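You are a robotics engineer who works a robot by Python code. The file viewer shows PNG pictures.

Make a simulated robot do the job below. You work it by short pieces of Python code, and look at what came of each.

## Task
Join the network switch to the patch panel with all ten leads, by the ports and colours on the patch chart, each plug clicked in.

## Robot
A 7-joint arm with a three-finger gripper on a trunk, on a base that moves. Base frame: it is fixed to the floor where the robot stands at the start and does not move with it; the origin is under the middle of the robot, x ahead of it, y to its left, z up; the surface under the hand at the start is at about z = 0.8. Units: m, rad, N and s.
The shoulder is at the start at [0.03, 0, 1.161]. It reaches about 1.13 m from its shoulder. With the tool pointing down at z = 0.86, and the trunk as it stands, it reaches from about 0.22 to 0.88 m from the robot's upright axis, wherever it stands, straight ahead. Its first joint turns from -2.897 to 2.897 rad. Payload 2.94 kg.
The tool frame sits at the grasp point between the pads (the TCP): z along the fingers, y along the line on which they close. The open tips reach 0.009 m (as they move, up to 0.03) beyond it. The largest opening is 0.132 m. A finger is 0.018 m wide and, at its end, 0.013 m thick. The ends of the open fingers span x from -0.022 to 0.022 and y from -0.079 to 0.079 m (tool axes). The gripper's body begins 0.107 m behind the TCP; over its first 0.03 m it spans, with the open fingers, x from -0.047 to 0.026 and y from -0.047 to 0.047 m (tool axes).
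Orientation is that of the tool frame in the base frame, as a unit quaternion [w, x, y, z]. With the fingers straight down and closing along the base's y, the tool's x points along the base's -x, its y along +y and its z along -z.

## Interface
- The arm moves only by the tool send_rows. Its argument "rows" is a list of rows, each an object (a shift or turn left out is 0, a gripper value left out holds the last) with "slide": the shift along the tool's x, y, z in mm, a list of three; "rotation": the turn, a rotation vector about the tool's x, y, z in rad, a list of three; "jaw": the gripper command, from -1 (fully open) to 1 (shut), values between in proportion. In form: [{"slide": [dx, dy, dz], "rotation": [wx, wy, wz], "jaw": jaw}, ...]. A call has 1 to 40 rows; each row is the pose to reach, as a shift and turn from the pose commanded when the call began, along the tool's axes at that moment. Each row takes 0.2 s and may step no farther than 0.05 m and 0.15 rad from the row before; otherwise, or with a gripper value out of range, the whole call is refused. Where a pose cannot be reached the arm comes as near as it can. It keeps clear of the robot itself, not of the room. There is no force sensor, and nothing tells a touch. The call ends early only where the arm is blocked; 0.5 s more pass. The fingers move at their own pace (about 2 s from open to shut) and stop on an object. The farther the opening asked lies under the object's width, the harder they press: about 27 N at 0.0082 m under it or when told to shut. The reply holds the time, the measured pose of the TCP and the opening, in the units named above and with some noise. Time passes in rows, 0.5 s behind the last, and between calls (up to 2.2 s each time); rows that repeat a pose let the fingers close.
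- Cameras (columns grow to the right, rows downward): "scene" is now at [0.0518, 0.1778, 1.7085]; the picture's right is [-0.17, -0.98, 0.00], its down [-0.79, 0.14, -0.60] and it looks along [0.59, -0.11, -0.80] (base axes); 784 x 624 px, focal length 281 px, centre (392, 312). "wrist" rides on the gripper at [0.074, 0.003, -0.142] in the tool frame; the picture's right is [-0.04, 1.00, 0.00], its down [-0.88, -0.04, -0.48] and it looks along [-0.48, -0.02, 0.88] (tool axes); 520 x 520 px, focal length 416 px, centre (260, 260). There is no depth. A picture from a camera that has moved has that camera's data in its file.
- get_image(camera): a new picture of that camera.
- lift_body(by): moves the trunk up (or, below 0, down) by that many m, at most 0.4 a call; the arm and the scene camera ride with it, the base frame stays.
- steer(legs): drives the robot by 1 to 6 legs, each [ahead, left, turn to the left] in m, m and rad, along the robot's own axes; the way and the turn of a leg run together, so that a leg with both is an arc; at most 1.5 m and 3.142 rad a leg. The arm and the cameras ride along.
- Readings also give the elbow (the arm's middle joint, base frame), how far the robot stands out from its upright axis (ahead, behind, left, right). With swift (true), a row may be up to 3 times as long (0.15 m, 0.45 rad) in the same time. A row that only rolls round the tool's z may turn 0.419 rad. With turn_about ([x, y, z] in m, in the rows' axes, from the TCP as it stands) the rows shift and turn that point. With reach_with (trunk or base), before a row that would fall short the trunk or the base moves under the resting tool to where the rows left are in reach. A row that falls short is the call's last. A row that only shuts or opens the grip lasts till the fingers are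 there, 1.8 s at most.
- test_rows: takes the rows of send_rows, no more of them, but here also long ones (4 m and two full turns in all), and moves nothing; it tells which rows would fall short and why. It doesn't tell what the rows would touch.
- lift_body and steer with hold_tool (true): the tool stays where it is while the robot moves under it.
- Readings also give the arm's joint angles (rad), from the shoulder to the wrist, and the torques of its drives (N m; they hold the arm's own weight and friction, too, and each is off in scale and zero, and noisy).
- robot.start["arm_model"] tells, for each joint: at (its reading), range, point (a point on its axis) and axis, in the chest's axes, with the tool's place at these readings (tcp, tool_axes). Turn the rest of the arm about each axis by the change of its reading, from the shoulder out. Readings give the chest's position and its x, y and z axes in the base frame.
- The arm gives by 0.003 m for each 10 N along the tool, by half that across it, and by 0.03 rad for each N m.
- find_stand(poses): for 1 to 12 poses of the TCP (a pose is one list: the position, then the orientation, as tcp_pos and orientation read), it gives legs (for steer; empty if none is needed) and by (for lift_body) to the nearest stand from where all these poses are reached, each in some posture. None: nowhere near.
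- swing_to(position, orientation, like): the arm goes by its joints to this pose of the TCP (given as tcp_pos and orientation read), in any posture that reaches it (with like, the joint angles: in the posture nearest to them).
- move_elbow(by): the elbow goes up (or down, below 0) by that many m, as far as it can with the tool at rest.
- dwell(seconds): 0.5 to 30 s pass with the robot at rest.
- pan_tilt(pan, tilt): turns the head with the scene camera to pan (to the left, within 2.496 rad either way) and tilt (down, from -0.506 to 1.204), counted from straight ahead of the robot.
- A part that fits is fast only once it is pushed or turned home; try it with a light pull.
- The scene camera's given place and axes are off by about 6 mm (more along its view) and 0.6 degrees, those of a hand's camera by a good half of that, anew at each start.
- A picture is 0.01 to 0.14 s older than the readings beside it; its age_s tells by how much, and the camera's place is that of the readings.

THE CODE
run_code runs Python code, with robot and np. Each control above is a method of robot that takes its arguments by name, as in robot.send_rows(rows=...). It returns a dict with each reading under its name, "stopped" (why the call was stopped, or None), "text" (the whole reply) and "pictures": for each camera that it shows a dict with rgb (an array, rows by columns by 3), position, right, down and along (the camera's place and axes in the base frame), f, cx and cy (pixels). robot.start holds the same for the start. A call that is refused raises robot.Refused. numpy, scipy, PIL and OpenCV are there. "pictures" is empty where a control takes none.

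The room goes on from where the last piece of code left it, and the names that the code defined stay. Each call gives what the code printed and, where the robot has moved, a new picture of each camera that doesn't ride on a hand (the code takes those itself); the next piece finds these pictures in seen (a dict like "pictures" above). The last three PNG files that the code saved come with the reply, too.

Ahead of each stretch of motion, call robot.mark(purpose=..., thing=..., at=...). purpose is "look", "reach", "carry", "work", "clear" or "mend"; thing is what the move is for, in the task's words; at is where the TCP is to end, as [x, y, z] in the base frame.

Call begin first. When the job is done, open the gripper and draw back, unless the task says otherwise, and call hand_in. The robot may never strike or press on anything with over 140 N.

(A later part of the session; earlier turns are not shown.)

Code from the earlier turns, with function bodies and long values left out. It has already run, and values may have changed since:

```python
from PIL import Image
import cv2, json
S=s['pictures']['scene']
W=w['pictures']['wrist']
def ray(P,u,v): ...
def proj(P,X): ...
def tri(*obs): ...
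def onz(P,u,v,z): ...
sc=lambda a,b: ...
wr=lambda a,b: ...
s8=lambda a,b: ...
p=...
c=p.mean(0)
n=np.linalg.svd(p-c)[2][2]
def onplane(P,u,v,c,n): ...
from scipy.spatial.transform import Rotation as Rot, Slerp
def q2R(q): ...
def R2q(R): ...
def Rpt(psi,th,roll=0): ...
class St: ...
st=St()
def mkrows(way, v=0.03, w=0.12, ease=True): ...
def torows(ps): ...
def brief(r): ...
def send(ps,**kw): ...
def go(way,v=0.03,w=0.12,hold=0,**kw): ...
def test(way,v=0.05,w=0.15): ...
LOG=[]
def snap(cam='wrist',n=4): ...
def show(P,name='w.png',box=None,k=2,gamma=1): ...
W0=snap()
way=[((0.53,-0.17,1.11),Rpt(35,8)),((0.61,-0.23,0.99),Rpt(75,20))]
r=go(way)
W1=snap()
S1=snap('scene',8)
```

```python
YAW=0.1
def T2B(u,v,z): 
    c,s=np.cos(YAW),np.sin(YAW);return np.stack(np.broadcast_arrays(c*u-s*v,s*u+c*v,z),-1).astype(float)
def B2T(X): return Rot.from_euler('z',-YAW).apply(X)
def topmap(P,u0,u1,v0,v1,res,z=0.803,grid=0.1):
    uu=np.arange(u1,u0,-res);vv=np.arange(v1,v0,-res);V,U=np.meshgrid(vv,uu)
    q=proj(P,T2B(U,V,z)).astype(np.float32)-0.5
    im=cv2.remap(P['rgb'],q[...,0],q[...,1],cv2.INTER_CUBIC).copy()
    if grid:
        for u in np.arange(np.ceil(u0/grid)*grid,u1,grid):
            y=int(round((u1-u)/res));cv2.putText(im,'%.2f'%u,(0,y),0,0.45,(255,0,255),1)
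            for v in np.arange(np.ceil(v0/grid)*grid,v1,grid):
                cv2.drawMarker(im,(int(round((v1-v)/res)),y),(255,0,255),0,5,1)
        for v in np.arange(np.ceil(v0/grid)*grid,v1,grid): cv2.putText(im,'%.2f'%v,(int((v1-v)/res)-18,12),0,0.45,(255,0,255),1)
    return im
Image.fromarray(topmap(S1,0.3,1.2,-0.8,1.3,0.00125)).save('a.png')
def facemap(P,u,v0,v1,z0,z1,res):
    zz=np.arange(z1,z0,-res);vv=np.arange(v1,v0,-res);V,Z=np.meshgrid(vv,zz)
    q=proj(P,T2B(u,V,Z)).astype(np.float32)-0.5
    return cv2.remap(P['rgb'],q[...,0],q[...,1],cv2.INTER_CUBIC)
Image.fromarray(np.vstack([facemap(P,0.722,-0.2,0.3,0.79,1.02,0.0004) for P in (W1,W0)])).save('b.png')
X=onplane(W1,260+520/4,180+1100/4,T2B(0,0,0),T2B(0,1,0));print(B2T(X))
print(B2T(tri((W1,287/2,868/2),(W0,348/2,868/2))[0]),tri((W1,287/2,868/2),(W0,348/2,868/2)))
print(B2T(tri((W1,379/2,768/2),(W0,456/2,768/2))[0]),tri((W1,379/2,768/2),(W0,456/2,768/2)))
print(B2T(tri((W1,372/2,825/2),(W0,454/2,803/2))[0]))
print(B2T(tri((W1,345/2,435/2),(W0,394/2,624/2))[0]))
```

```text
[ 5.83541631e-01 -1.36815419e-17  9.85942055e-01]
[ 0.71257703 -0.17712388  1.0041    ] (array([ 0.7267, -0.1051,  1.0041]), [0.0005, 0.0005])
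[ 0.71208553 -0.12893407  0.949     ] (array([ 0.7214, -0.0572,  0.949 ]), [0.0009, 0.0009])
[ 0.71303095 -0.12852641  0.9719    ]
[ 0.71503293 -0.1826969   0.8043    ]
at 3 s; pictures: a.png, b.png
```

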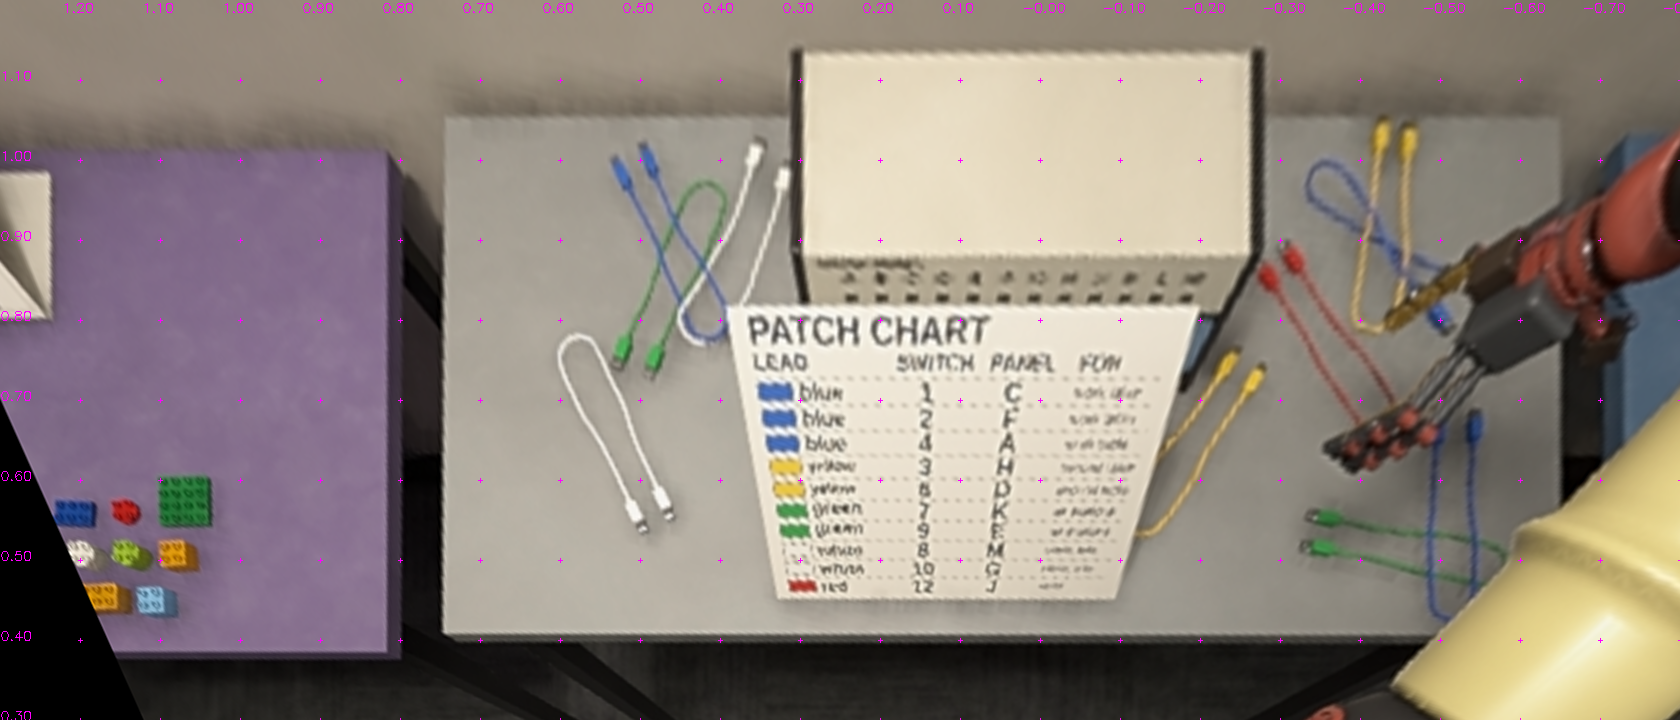

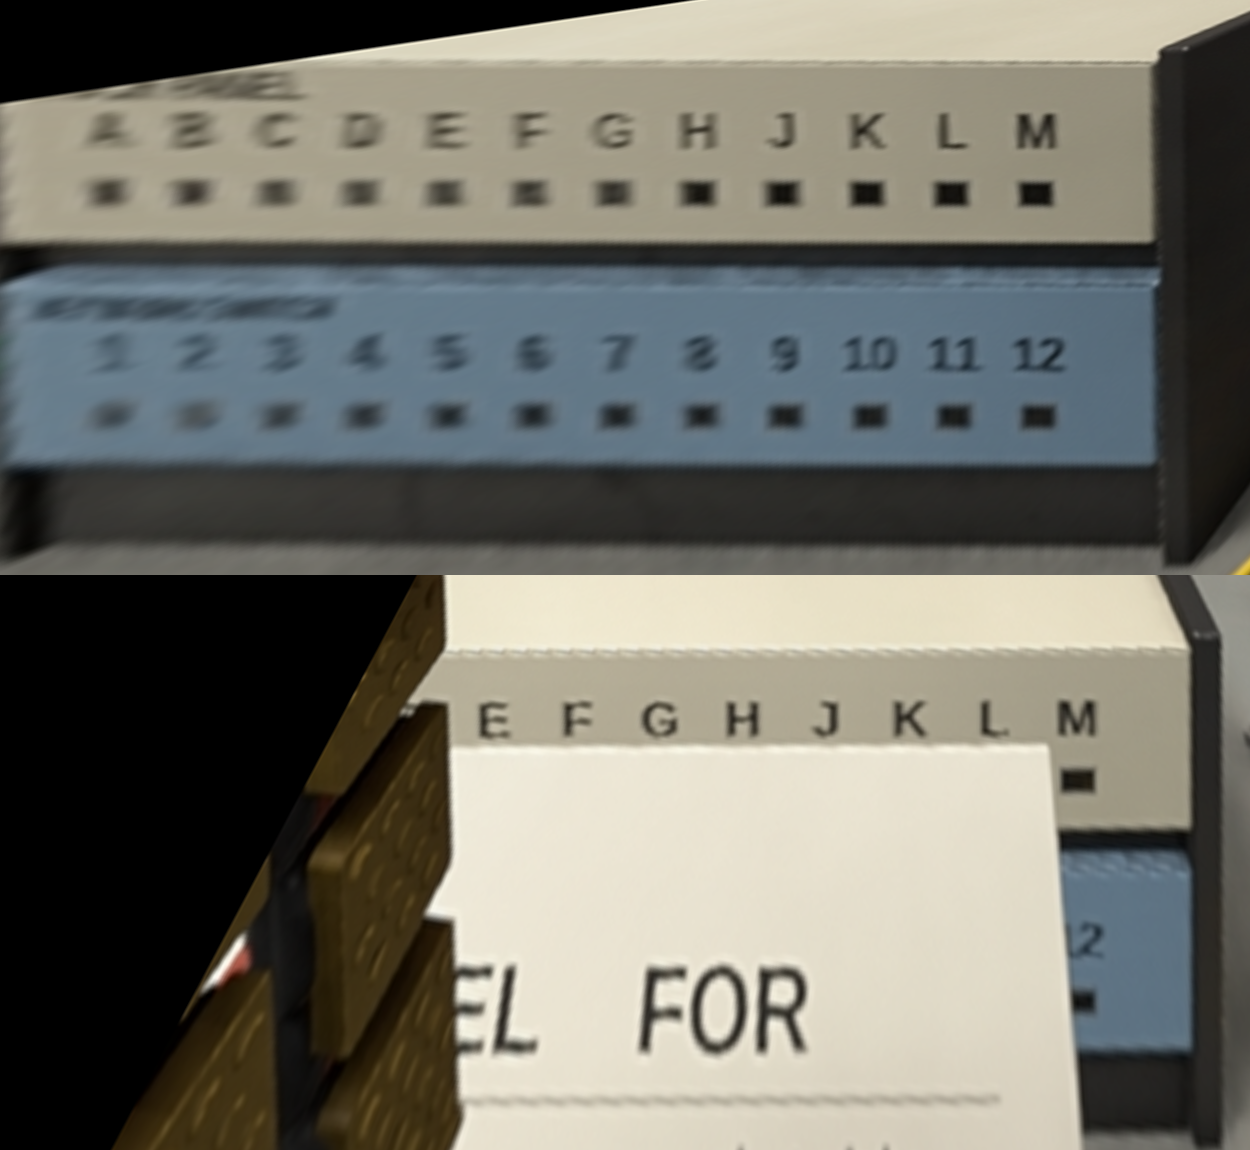

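```python
AM=robot.start['arm_model']
_at=np.array(AM['at']);_pt=np.array(AM['point']);_ax=np.array(AM['axis']);_rg=np.array(AM['range'])
def fk(q,chest=None):
    R=np.eye(3);t=np.zeros(3);pts=[]
    for i in range(7):
        pts.append(R@_pt[i]+t)
        Ri=Rot.from_rotvec(_ax[i]/np.linalg.norm(_ax[i])*(q[i]-_at[i])).as_matrix()
        t=t+R@(_pt[i]-Ri@_pt[i]);R=R@Ri
    p=R@np.array(AM['tcp'])+t;Rt=R@np.array(AM['tool_axes']).T
    if chest is not None:
        c,A=chest;p=A@p+c;Rt=A@Rt;pts=[A@x+c for x in pts]
    return p,Rt,np.array(pts)
def chest(r=None):
    r=r or st.r;return np.array(r['chest position']),np.array(r['chest axes']).T
from scipy.optimize import least_squares
def ik(p,R,ch,q0):
    q0=np.clip(q0,_rg[:,0]+1e-3,_rg[:,1]-1e-3)
    def f(q):
        a,b,_=fk(q,ch);return np.r_[(a-p)*10,Rot.from_matrix(b@R.T).as_rotvec()*2,0.01*(q-q0)]
    s=least_squares(f,q0,bounds=(_rg[:,0],_rg[:,1]));a,b,pts=fk(s.x,ch)
    return s.x,np.linalg.norm(a-p),Rot.from_matrix(b@R.T).magnitude(),pts
def chest_at(u,v,z,h=YAW): return T2B(u,v,z),Rot.from_euler('z',h).as_matrix()
p,R,pts=fk(st.r['joint angles'],chest());print(p,st.r['tcp_pos'])
YD=np.degrees(YAW)
# chart right edge: plane through W1 and the edge line
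o,d1=ray(W1,260+705/4,180+560/4);o,d2=ray(W1,260+465/4,180+1350/4);nn=np.cross(d1,d2)
print('tr',B2T(onplane(W0,477/2,785/2,o,nn)),'br',B2T(onplane(W0,451/2,201/2,o,nn)))
show(S1,'c.png',(280,270,450,410),8)
for th in (0,20,35):
  for u,z in[(0.12,1.40),(0.14,1.40),(0.14,1.47)]:
    q,e,er,pts=ik(T2B(0.862,0.045,1.27),Rpt(90+YD,th,30),chest_at(u,0.045,z),np.array([0,0.5,0.3,1,0,1.5,-1.7]))
    print(th,u,z,q.round(2),round(e,4),round(er,3),B2T(pts[5]).round(3))
```

```text
[ 0.6059817  -0.23103704  0.99345853] [0.6095, -0.2302, 0.9907]
tr [ 0.60218577 -0.09341694  1.06964027] br [ 0.45022318 -0.09427006  0.80314157]
0 0.12 1.4 [-0.    1.23  0.01  0.47 -0.    1.97 -1.57] 0.0 0.0 [0.996 0.045 1.502]
0 0.14 1.4 [-0.    1.07  0.12  0.62 -0.    1.86 -1.57] 0.0 0.0 [0.996 0.045 1.502]
0 0.14 1.47 [-0.    1.11  0.16  0.63 -0.    1.76 -1.57] 0.0 0.0 [0.996 0.045 1.502]
20 0.12 1.4 [ 0.11  1.2   0.04  0.51  0.31  1.93 -1.55] 0.0 0.0 [ 0.988 -0.047  1.488]
20 0.14 1.4 [ 0.11  1.06  0.14  0.64  0.3   1.85 -1.58] 0.0 0.0 [ 0.988 -0.047  1.488]
20 0.14 1.47 [ 0.11  1.11  0.18  0.65  0.3   1.75 -1.61] 0.0 0.0 [ 0.988 -0.047  1.488]
35 0.12 1.4 [ 0.18  1.16  0.09  0.58  0.54  1.89 -1.57] 0.0 0.0 [ 0.972 -0.109  1.46 ]
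35 0.14 1.4 [ 0.19  1.04  0.18  0.69  0.53  1.82 -1.61] 0.0 0.0 [ 0.972 -0.109  1.46 ]
35 0.14 1.47 [ 0.19  1.1   0.2   0.69  0.52  1.75 -1.66] 0.0 0.0 [ 0.972 -0.109  1.46 ]
at 3 s; pictures: c.png
```

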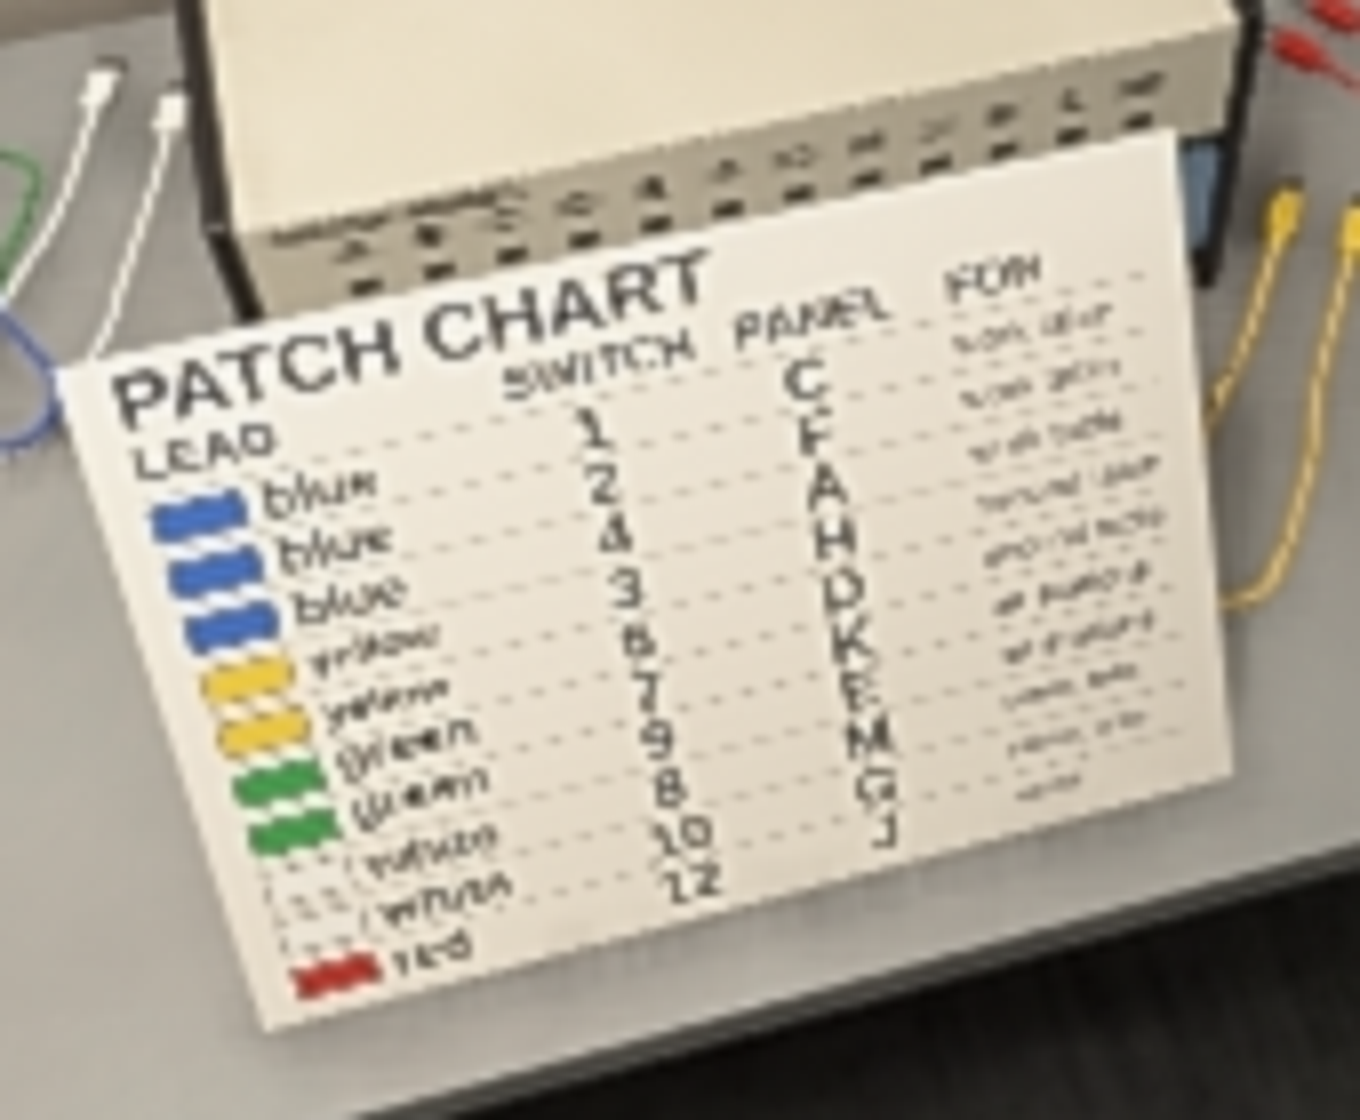

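```python
J=lambda w:1-2*w/0.132
Rch=Rpt(90+YD,20,30)
edge=T2B(0.6035,0.117,1.0688); up=T2B(0.5,0,0.866)
way=[(T2B(0.615,-0.24,1.12),Rpt(85,20,12),J(0.10)),(T2B(0.635,-0.10,1.15),Rpt(92,20,24),J(0.07)),(edge-Rch[:,2]*0.055,Rch,J(0.05))]
test(way)
robot.mark(purpose='reach',thing='patch chart',at=edge.tolist())
r=go(way,v=0.035)
W2=snap();
im=W2['rgb'].copy();show(W2)
print(proj(W2,T2B(0.6035,np.array([0.05,0.117,0.2,0.328]),1.0688))*2, r['joint torques'],r['joint angles'])
```

```text
every row is in reach
t 7.0 tcp [0.6159, 0.1584, 1.1147] err mm [-0.5 -2.1  1.1] rot [-0.004 -0.003  0.001] grip 0.0495 stop None
[[503.24222665 142.65498808]
 [518.16845834 410.27446351]
 [529.01805279 604.8019796 ]
 [538.55944357 775.87409258]] [0.3, -30.59, -22.74, -13.12, 0.74, 1.34, 0.15] [-0.11, 0.611, 0.211, 1.159, 0.354, 1.665, -1.525]
at 7 s; pictures: scene, w.png
```

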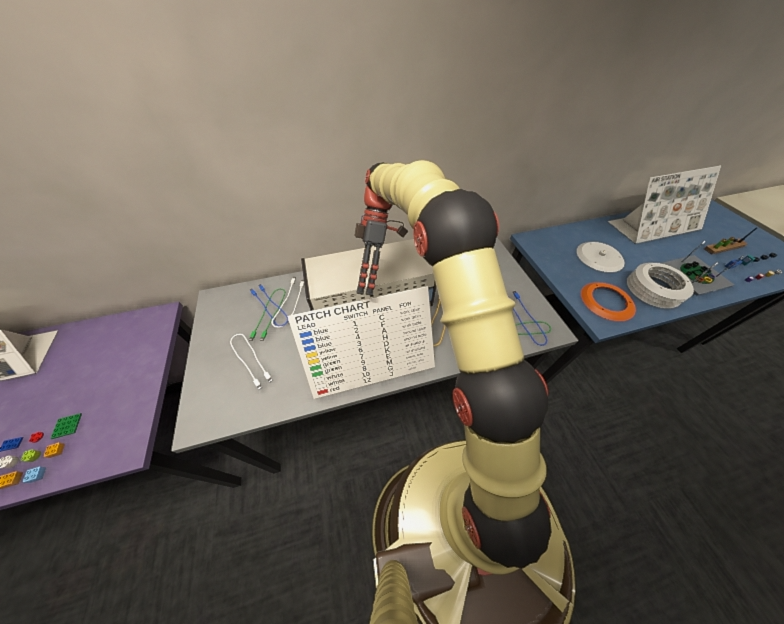

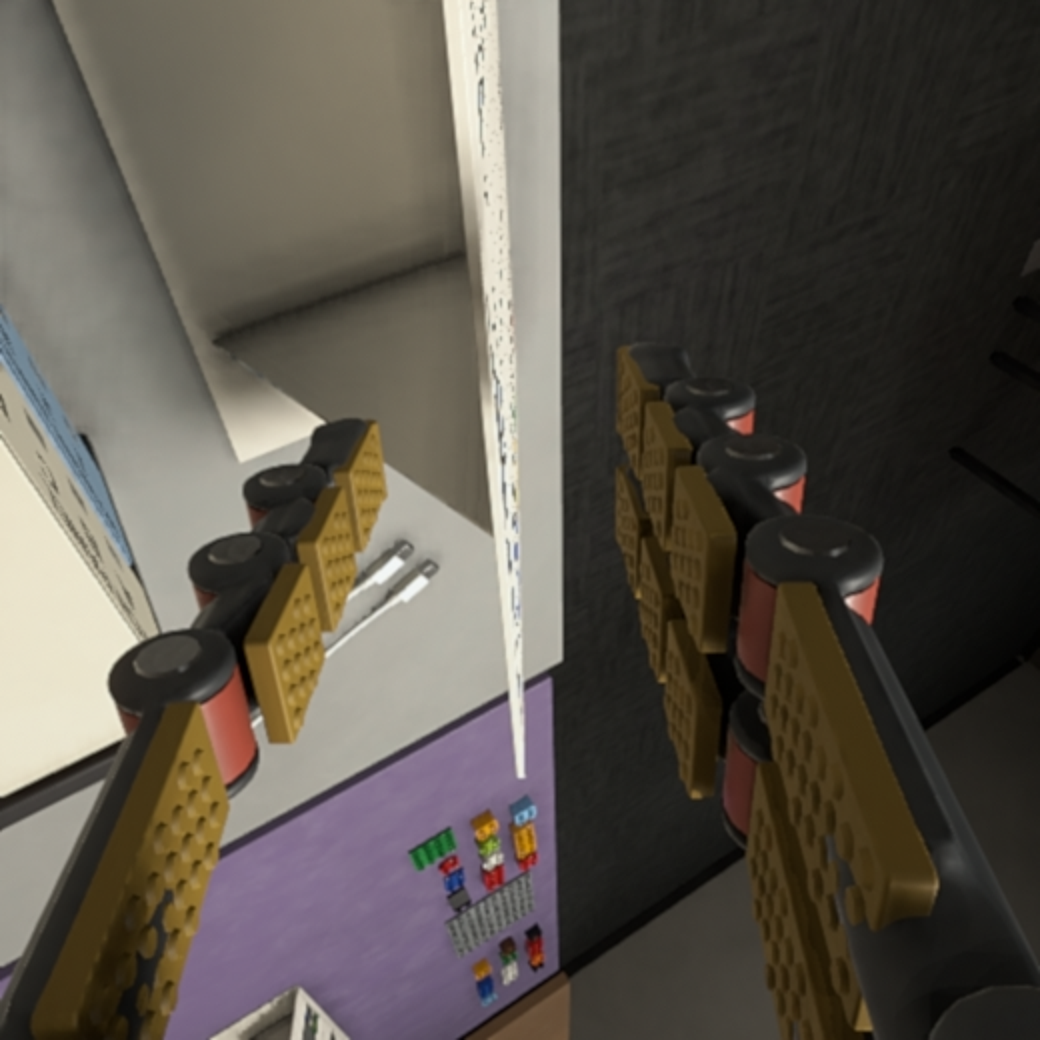

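```python
pg=edge-Rch[:,1]*0.0035+Rch[:,2]*0.002
r=go([(pg,Rch,J(0.03))],v=0.02)
print(r['joint torques'])
W3=snap();show(W3,'a.png',k=1.5)
r=go([(pg,Rch,J(0.012))],hold=1)
W4=snap();show(W4,'b.png',k=1.5);print(r['joint torques'])
```

```text
t 8.2 tcp [0.5896, 0.1761, 1.0653] err mm [-1.2 -1.5 -0.1] rot [-0.004  0.     0.   ] grip 0.0294 stop None
[0.03, -30.48, -21.78, -12.32, 0.72, 1.23, 0.05]
t 9.4 tcp [0.5907, 0.1752, 1.0651] err mm [-0.1 -2.4 -0.3] rot [-0.007  0.003  0.001] grip 0.0119 stop None
[-0.02, -30.17, -22.44, -12.63, 0.73, 1.27, 0.09]
at 9 s; pictures: scene, a.png, b.png
```

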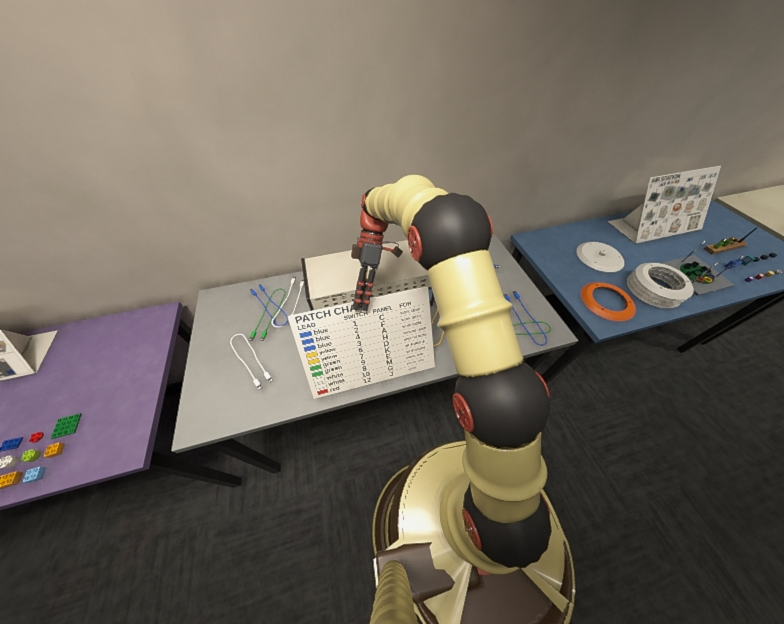

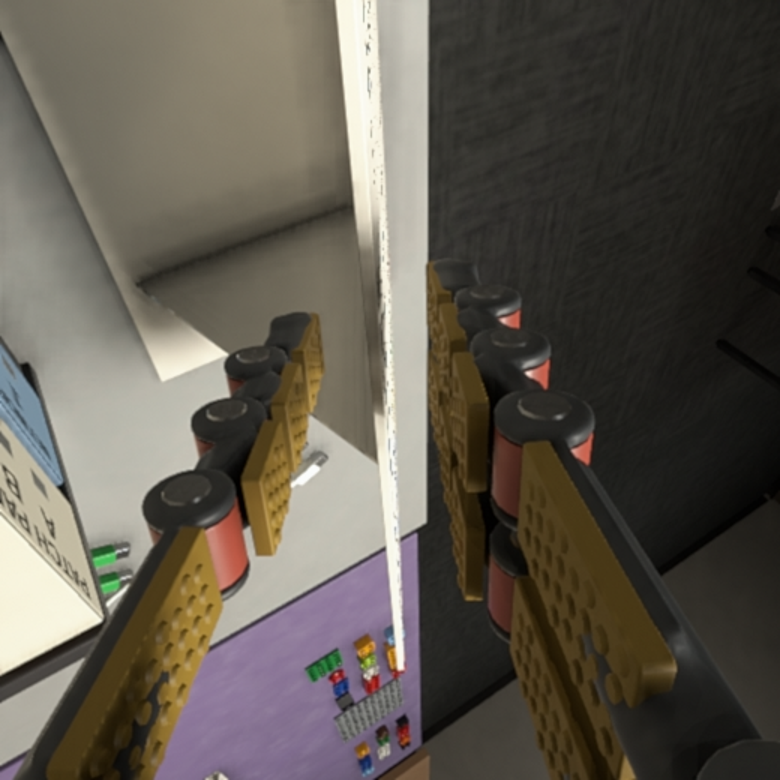

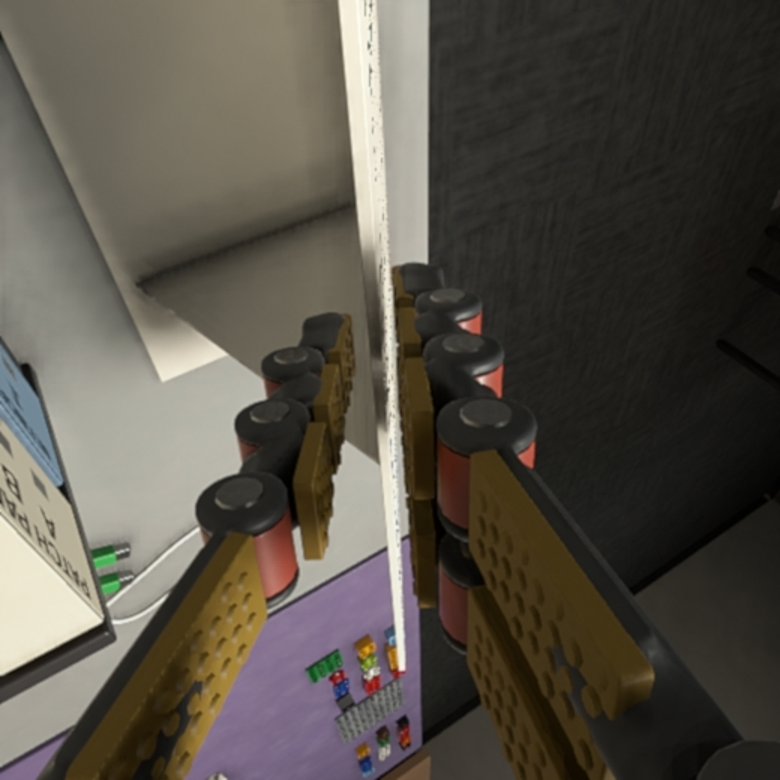

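```python
pg=pg+Rch[:,1]*0.0015
r=go([(pg,Rch,1.0)],hold=3)
W5=snap();show(W5,'a.png',k=1.5);print(r['joint torques'])
robot.mark(purpose='carry',thing='patch chart',at=T2B(0.862,0.045,1.268).tolist())
r=go([(pg+[0,0,0.006],Rch,1.0)],v=0.003)
W6=snap();show(W6,'b.png',k=1.5);print(r['joint torques'])
```

```text
t 10.7 tcp [0.5899, 0.1775, 1.067] err mm [0.4 0.1 0.8] rot [ 0.001  0.003 -0.001] grip 0.0026 stop None
[-0.34, -30.61, -22.8, -11.88, 0.8, 1.38, 0.09]
t 11.6 tcp [0.5893, 0.176, 1.0712] err mm [-0.2 -1.4 -1. ] rot [-0.    -0.004 -0.   ] grip 0.0026 stop None
[-0.61, -31.21, -23.98, -12.95, 1.07, 1.96, 0.19]
at 12 s; pictures: scene, a.png, b.png
```

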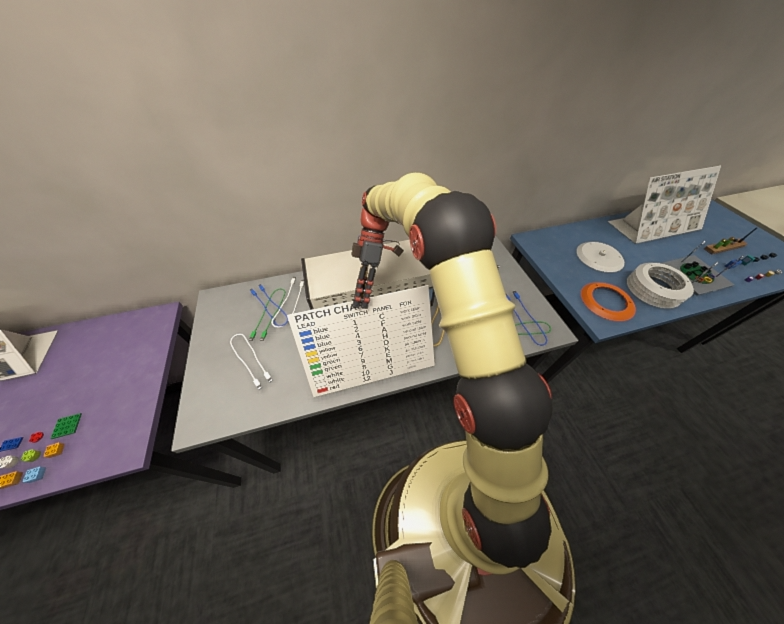

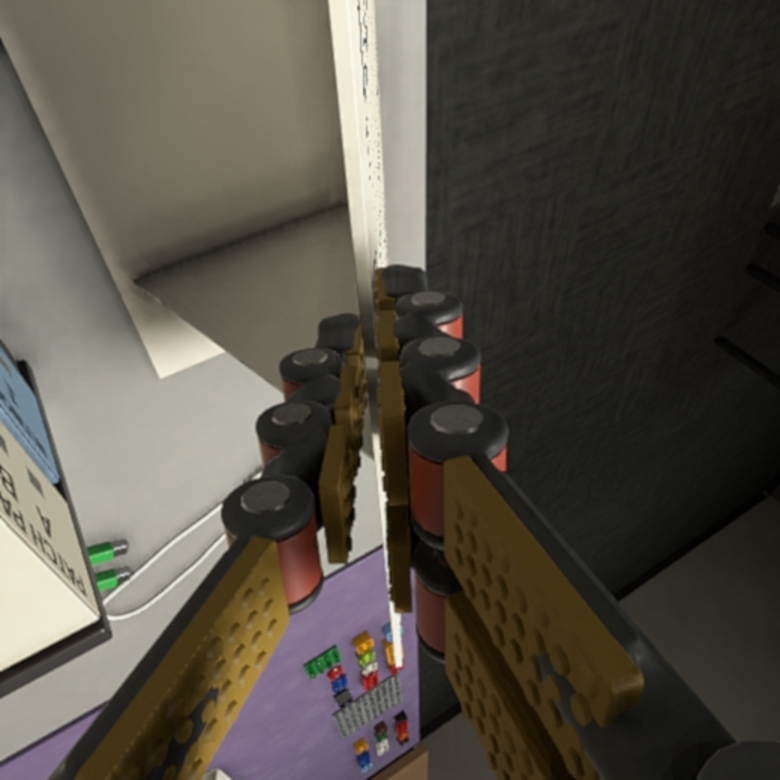

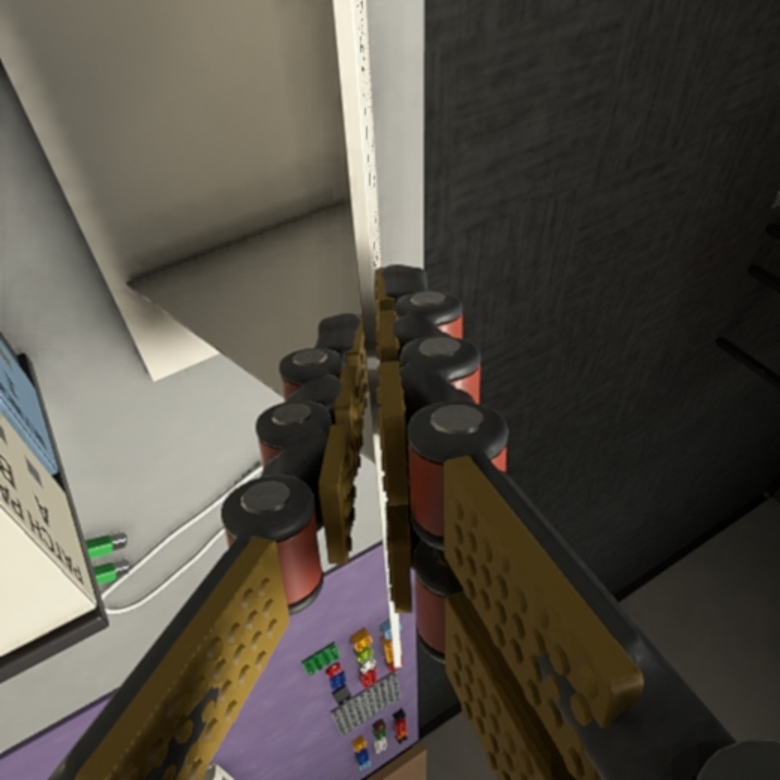

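```python
r=go([(pg+T2B(-0.005,0,0.04),Rch,1.0)],v=0.01)
W7=snap();show(W7,'b.png',k=1.5);print(r['joint torques'])
```

```text
t 12.8 tcp [0.5831, 0.1751, 1.1083] err mm [-1.4 -1.8  2.1] rot [-0.    -0.004 -0.   ] grip 0.0026 stop None
[-0.33, -30.62, -22.62, -13.3, 1.03, 1.97, 0.09]
at 13 s; pictures: scene, b.png
```

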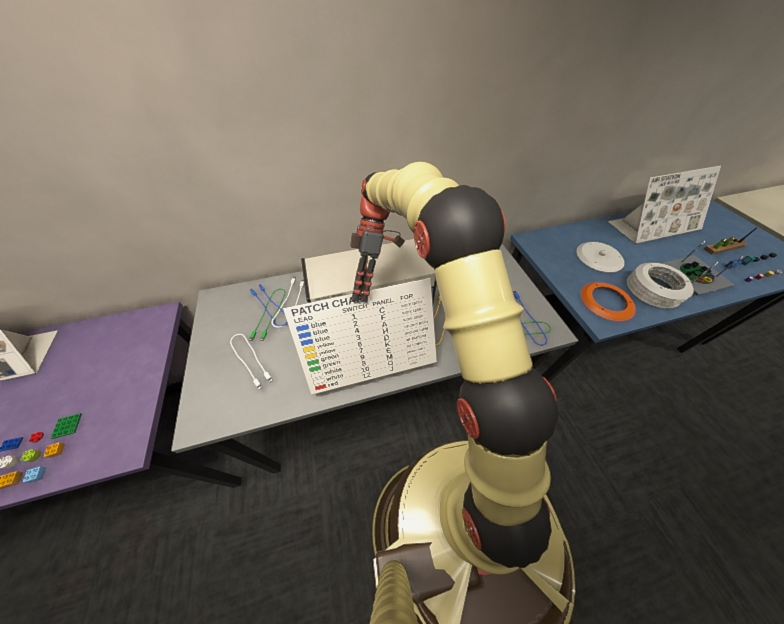

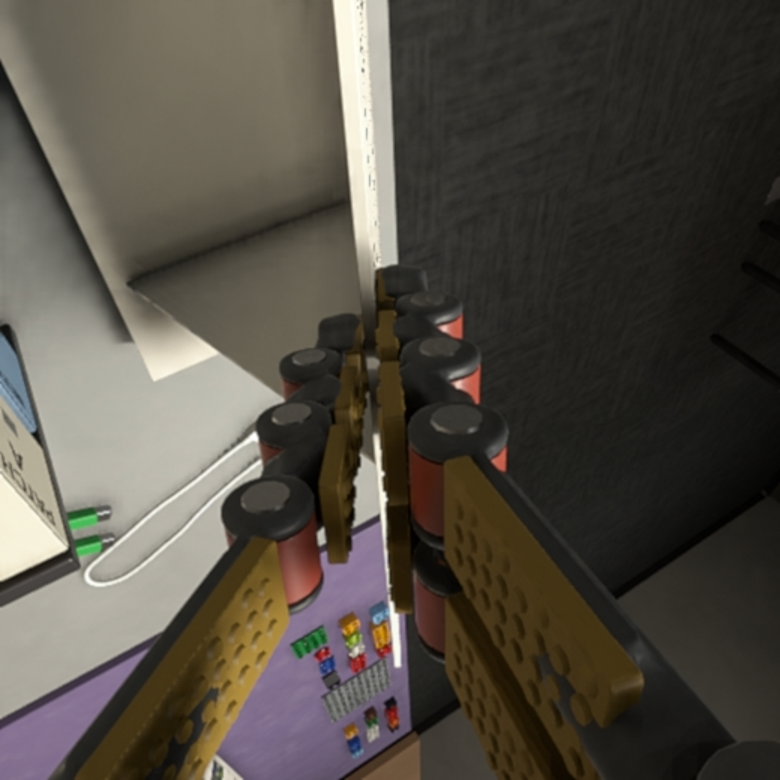

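```python
def resync(r):
    st.r=r;st.p=np.array(r['tcp_pos']);st.R=q2R(r['orientation'])
    print('tcp T',B2T(st.p).round(4),'base',r['robot x, y, heading'],'chest',r['chest position'],r['stands out'],'stop',r['stopped'])
r=robot.lift_body(by=0.215);resync(r)
r=robot.steer(legs=[[0.13,0.02,0]]);resync(r)
W8=snap();show(W8,'b.png',k=1.5)
print(Rot.from_matrix(st.R@Rch.T).as_rotvec())
```

```text
tcp T [0.5989 0.1165 1.3231] base [0.0027, 0.0014, -0.004] chest [0.0084, 0.0038, 1.3751] [0.773, 0.27, 0.278, 0.27] stop None
tcp T [0.7325 0.1236 1.3219] base [0.1298, 0.0189, -0.002] chest [0.1435, 0.0235, 1.3757] [0.774, 0.295, 0.278, 0.27] stop None
[ 0.00399216 -0.00195938  0.00339518]
at 18 s; pictures: scene, b.png
```

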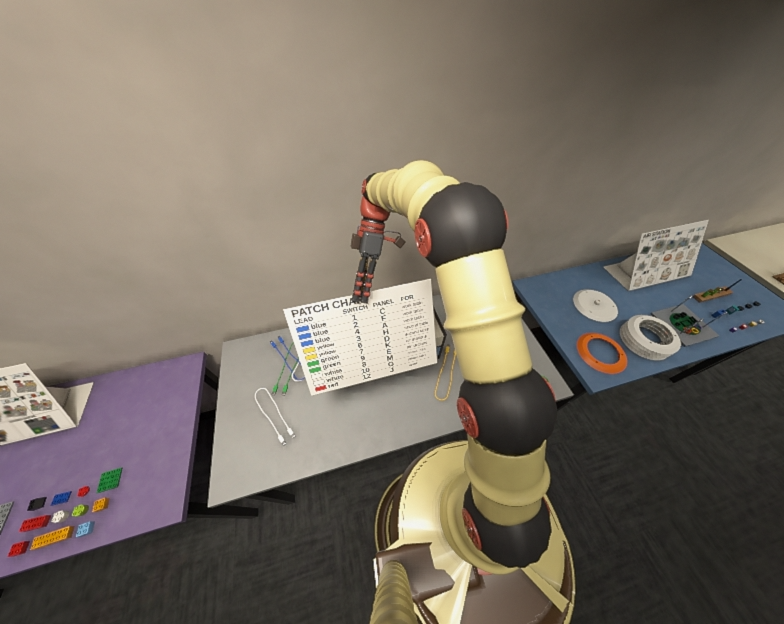

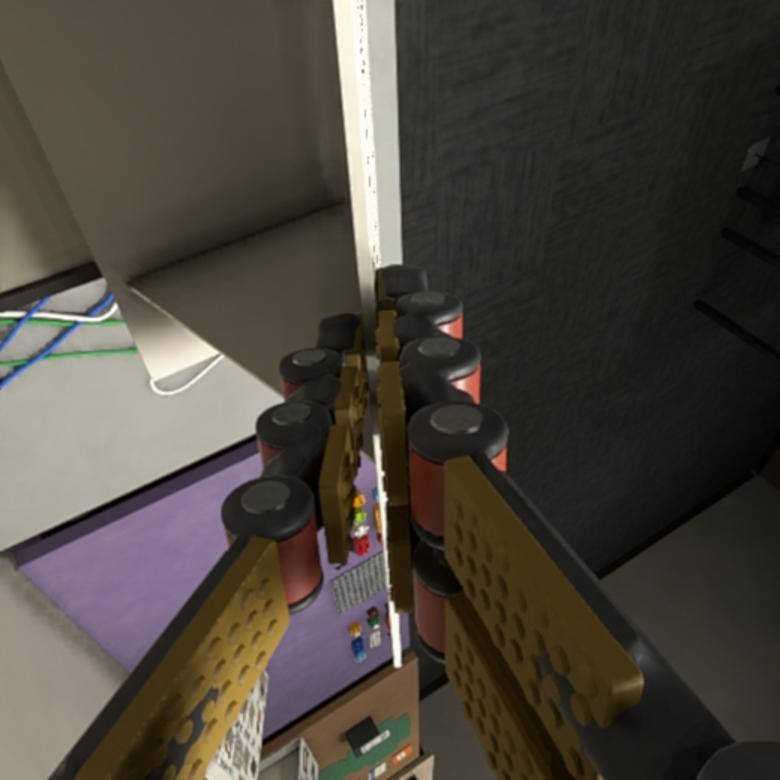

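```python
pgT=B2T(pg);print(pgT)
pl=T2B(0.866,0.047,pgT[2]+0.197)
way=[(pl+[0,0,0.04],Rch),(pl+[0,0,0.012],Rch,None,0.012)]
test(way)
r=go(way,v=0.02);print(r['joint torques'],r['joint angles'])
W9=snap();show(W9,'b.png',k=1.5)
```

```text
[0.60429236 0.11768404 1.0661724 ]
every row is in reach
t 20.5 tcp [0.8547, 0.1301, 1.2755] err mm [-2.3 -3.1  0.3] rot [ 0.005 -0.003  0.   ] grip 0.0026 stop None
[-0.39, -39.21, -25.83, -14.1, 0.81, 1.76, 0.1] [-0.037, 1.025, 0.052, 0.744, 0.332, 1.841, -1.539]
at 21 s; pictures: scene, b.png
```

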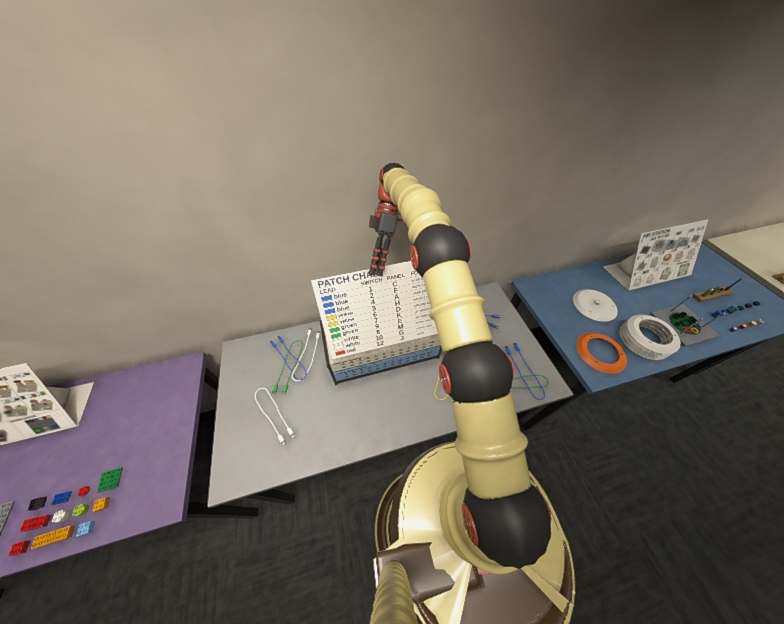

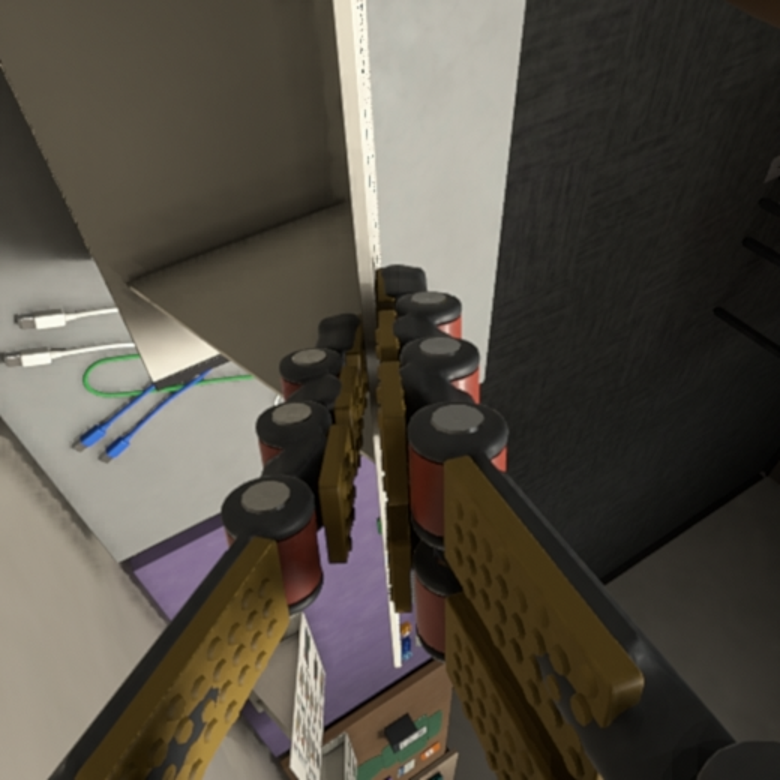

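```python
r=go([(pl+[0,0,-0.001],Rch)],v=0.004);print(r['joint torques'])
W10=snap();show(W10,'b.png',k=1.5)
S2=snap('scene');show(S2,'c.png',(290,250,470,400),6)
```

```text
t 21.8 tcp [0.8561, 0.1313, 1.2646] err mm [-0.9 -1.9  2.4] rot [ 0.003  0.002 -0.   ] grip 0.0026 stop None
[-0.38, -39.52, -25.26, -12.46, 0.84, 1.57, 0.06]
at 22 s; pictures: scene, b.png, c.png
```

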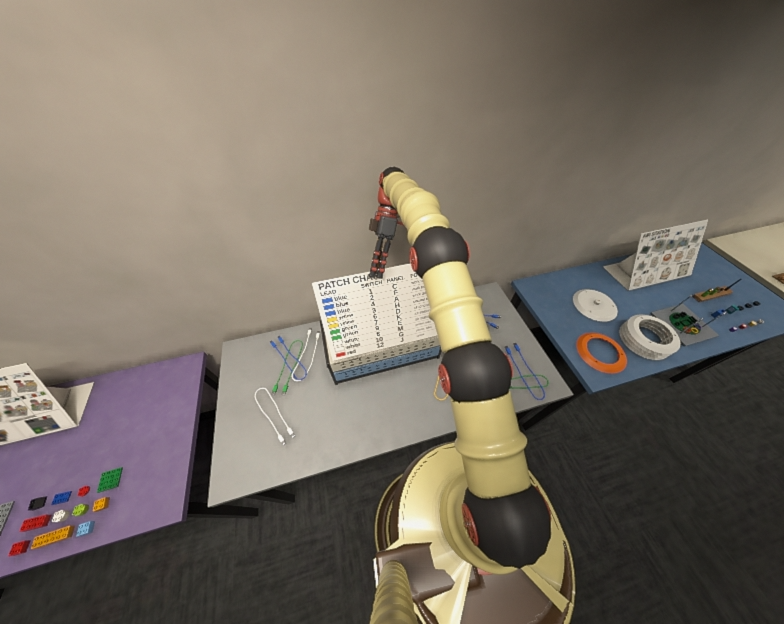

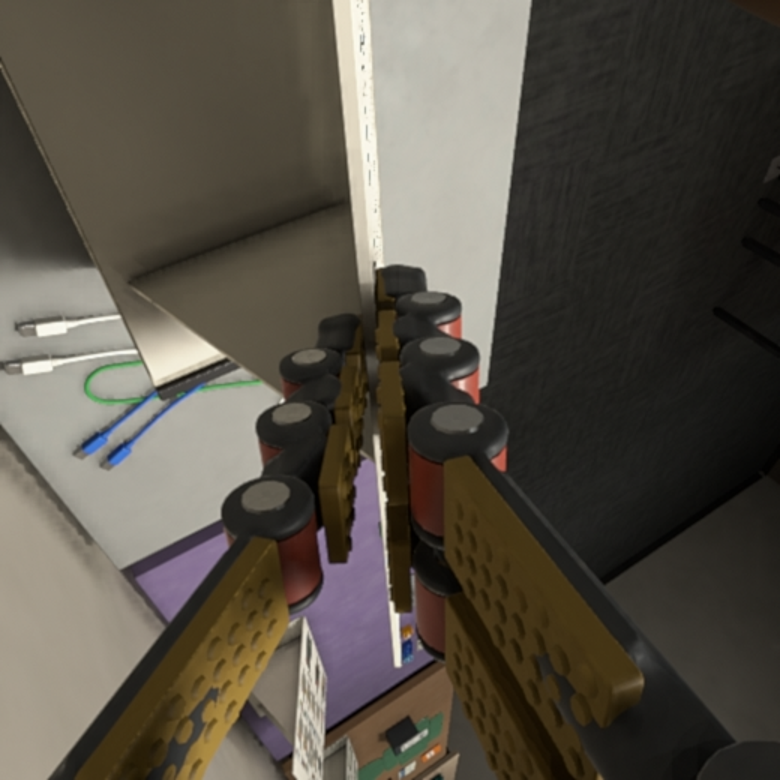

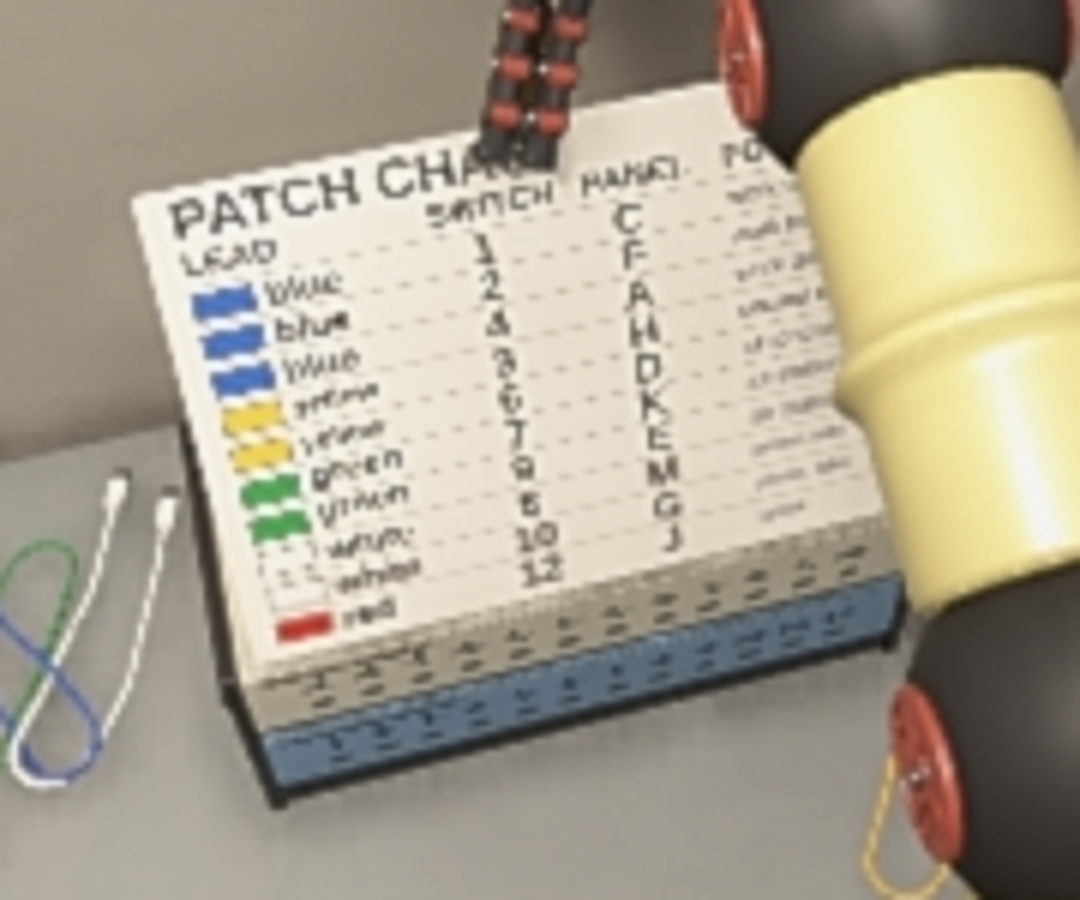

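```python
robot.mark(purpose='clear',thing='patch chart',at=T2B(0.80,0.03,1.33).tolist())
r=go([(pl+[0,0,-0.002],Rch,J(0.025)),(pl+[0,0,-0.002],Rch,J(0.045))],hold=2)
W11=snap();show(W11,'a.png',k=1.2)
way=[(pl+T2B(0.008,-0.01,0.045),Rch,J(0.06),0.015),(T2B(0.78,0.02,1.33),Rpt(80,18,20),J(0.06)),(T2B(0.62,-0.02,1.27),Rpt(35,14,5),J(0.05)),(T2B(0.575,-0.04,1.20),Rpt(YD,12),J(0.045))]
test(way)
r=go(way,v=0.035,w=0.13)
robot.mark(purpose='reach',thing='yellow lead',at=T2B(0.73,-0.24,0.84).tolist())
r=robot.lift_body(by=-0.215);resync(r)
W12=snap();show(W12,'b.png')
```

```text
t 23.5 tcp [0.854, 0.1318, 1.263] err mm [-3.  -1.4  1.8] rot [ 0.001 -0.005  0.002] grip 0.0446 stop None
every row is in reach
t 27.4 tcp [0.5742, 0.0162, 1.2023] err mm [-1.9 -1.4  2.3] rot [ 0.002 -0.001 -0.001] grip 0.0446 stop None
tcp T [ 0.5729 -0.0417  0.9875] base [0.1327, 0.0214, -0.002] chest [0.134, 0.0214, 1.1619] [0.468, 0.296, 0.275, 0.27] stop None
at 31 s; pictures: scene, a.png, b.png
```

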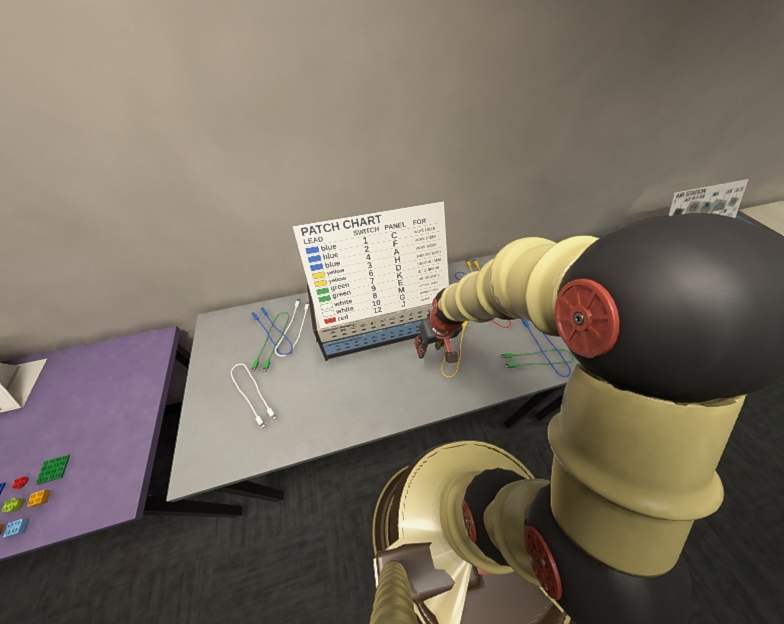

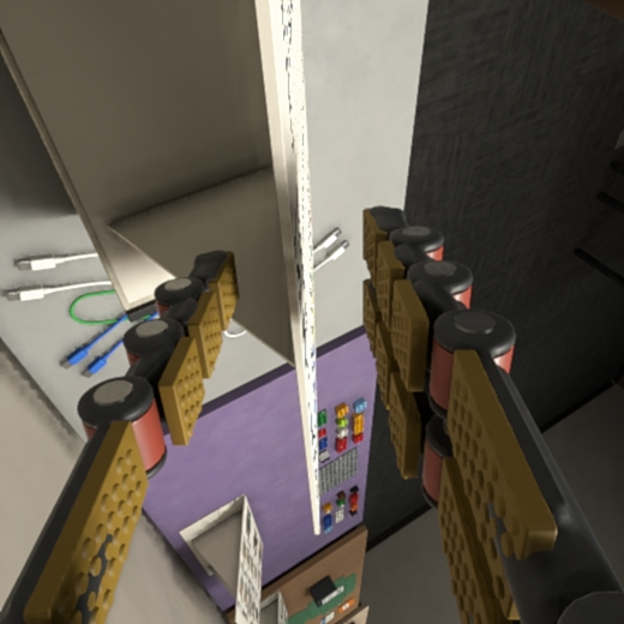

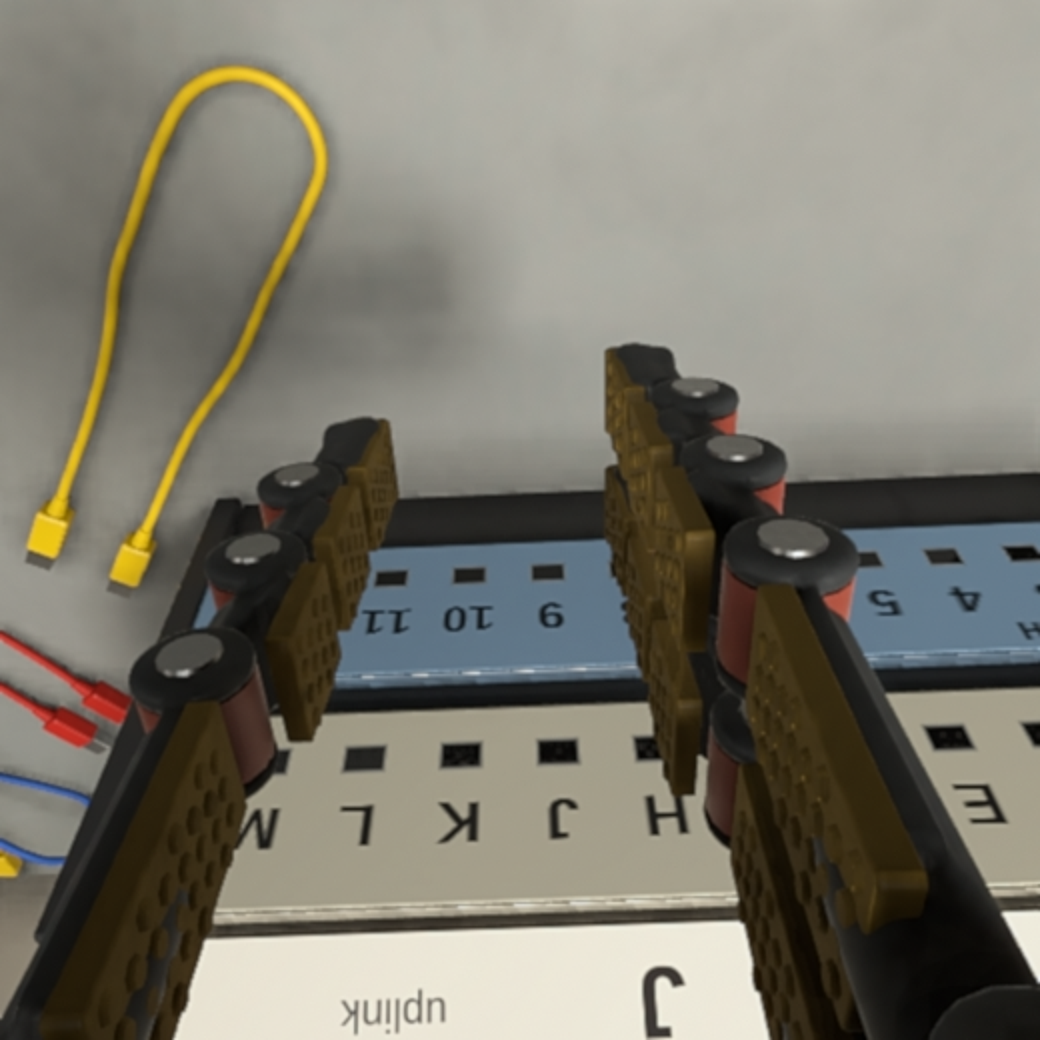

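```python
show(W12,'a.png',(160,265,300,420),7,0.8)
Image.fromarray(facemap(W12,0.712,-0.2,0.2,0.79,1.02,0.0003)).save('b.png')
Image.fromarray(facemap(W1,0.712,-0.2,0.3,0.79,1.02,0.0004)).save('c.png')
```

```text
at 31 s; pictures: a.png, b.png, c.png
```

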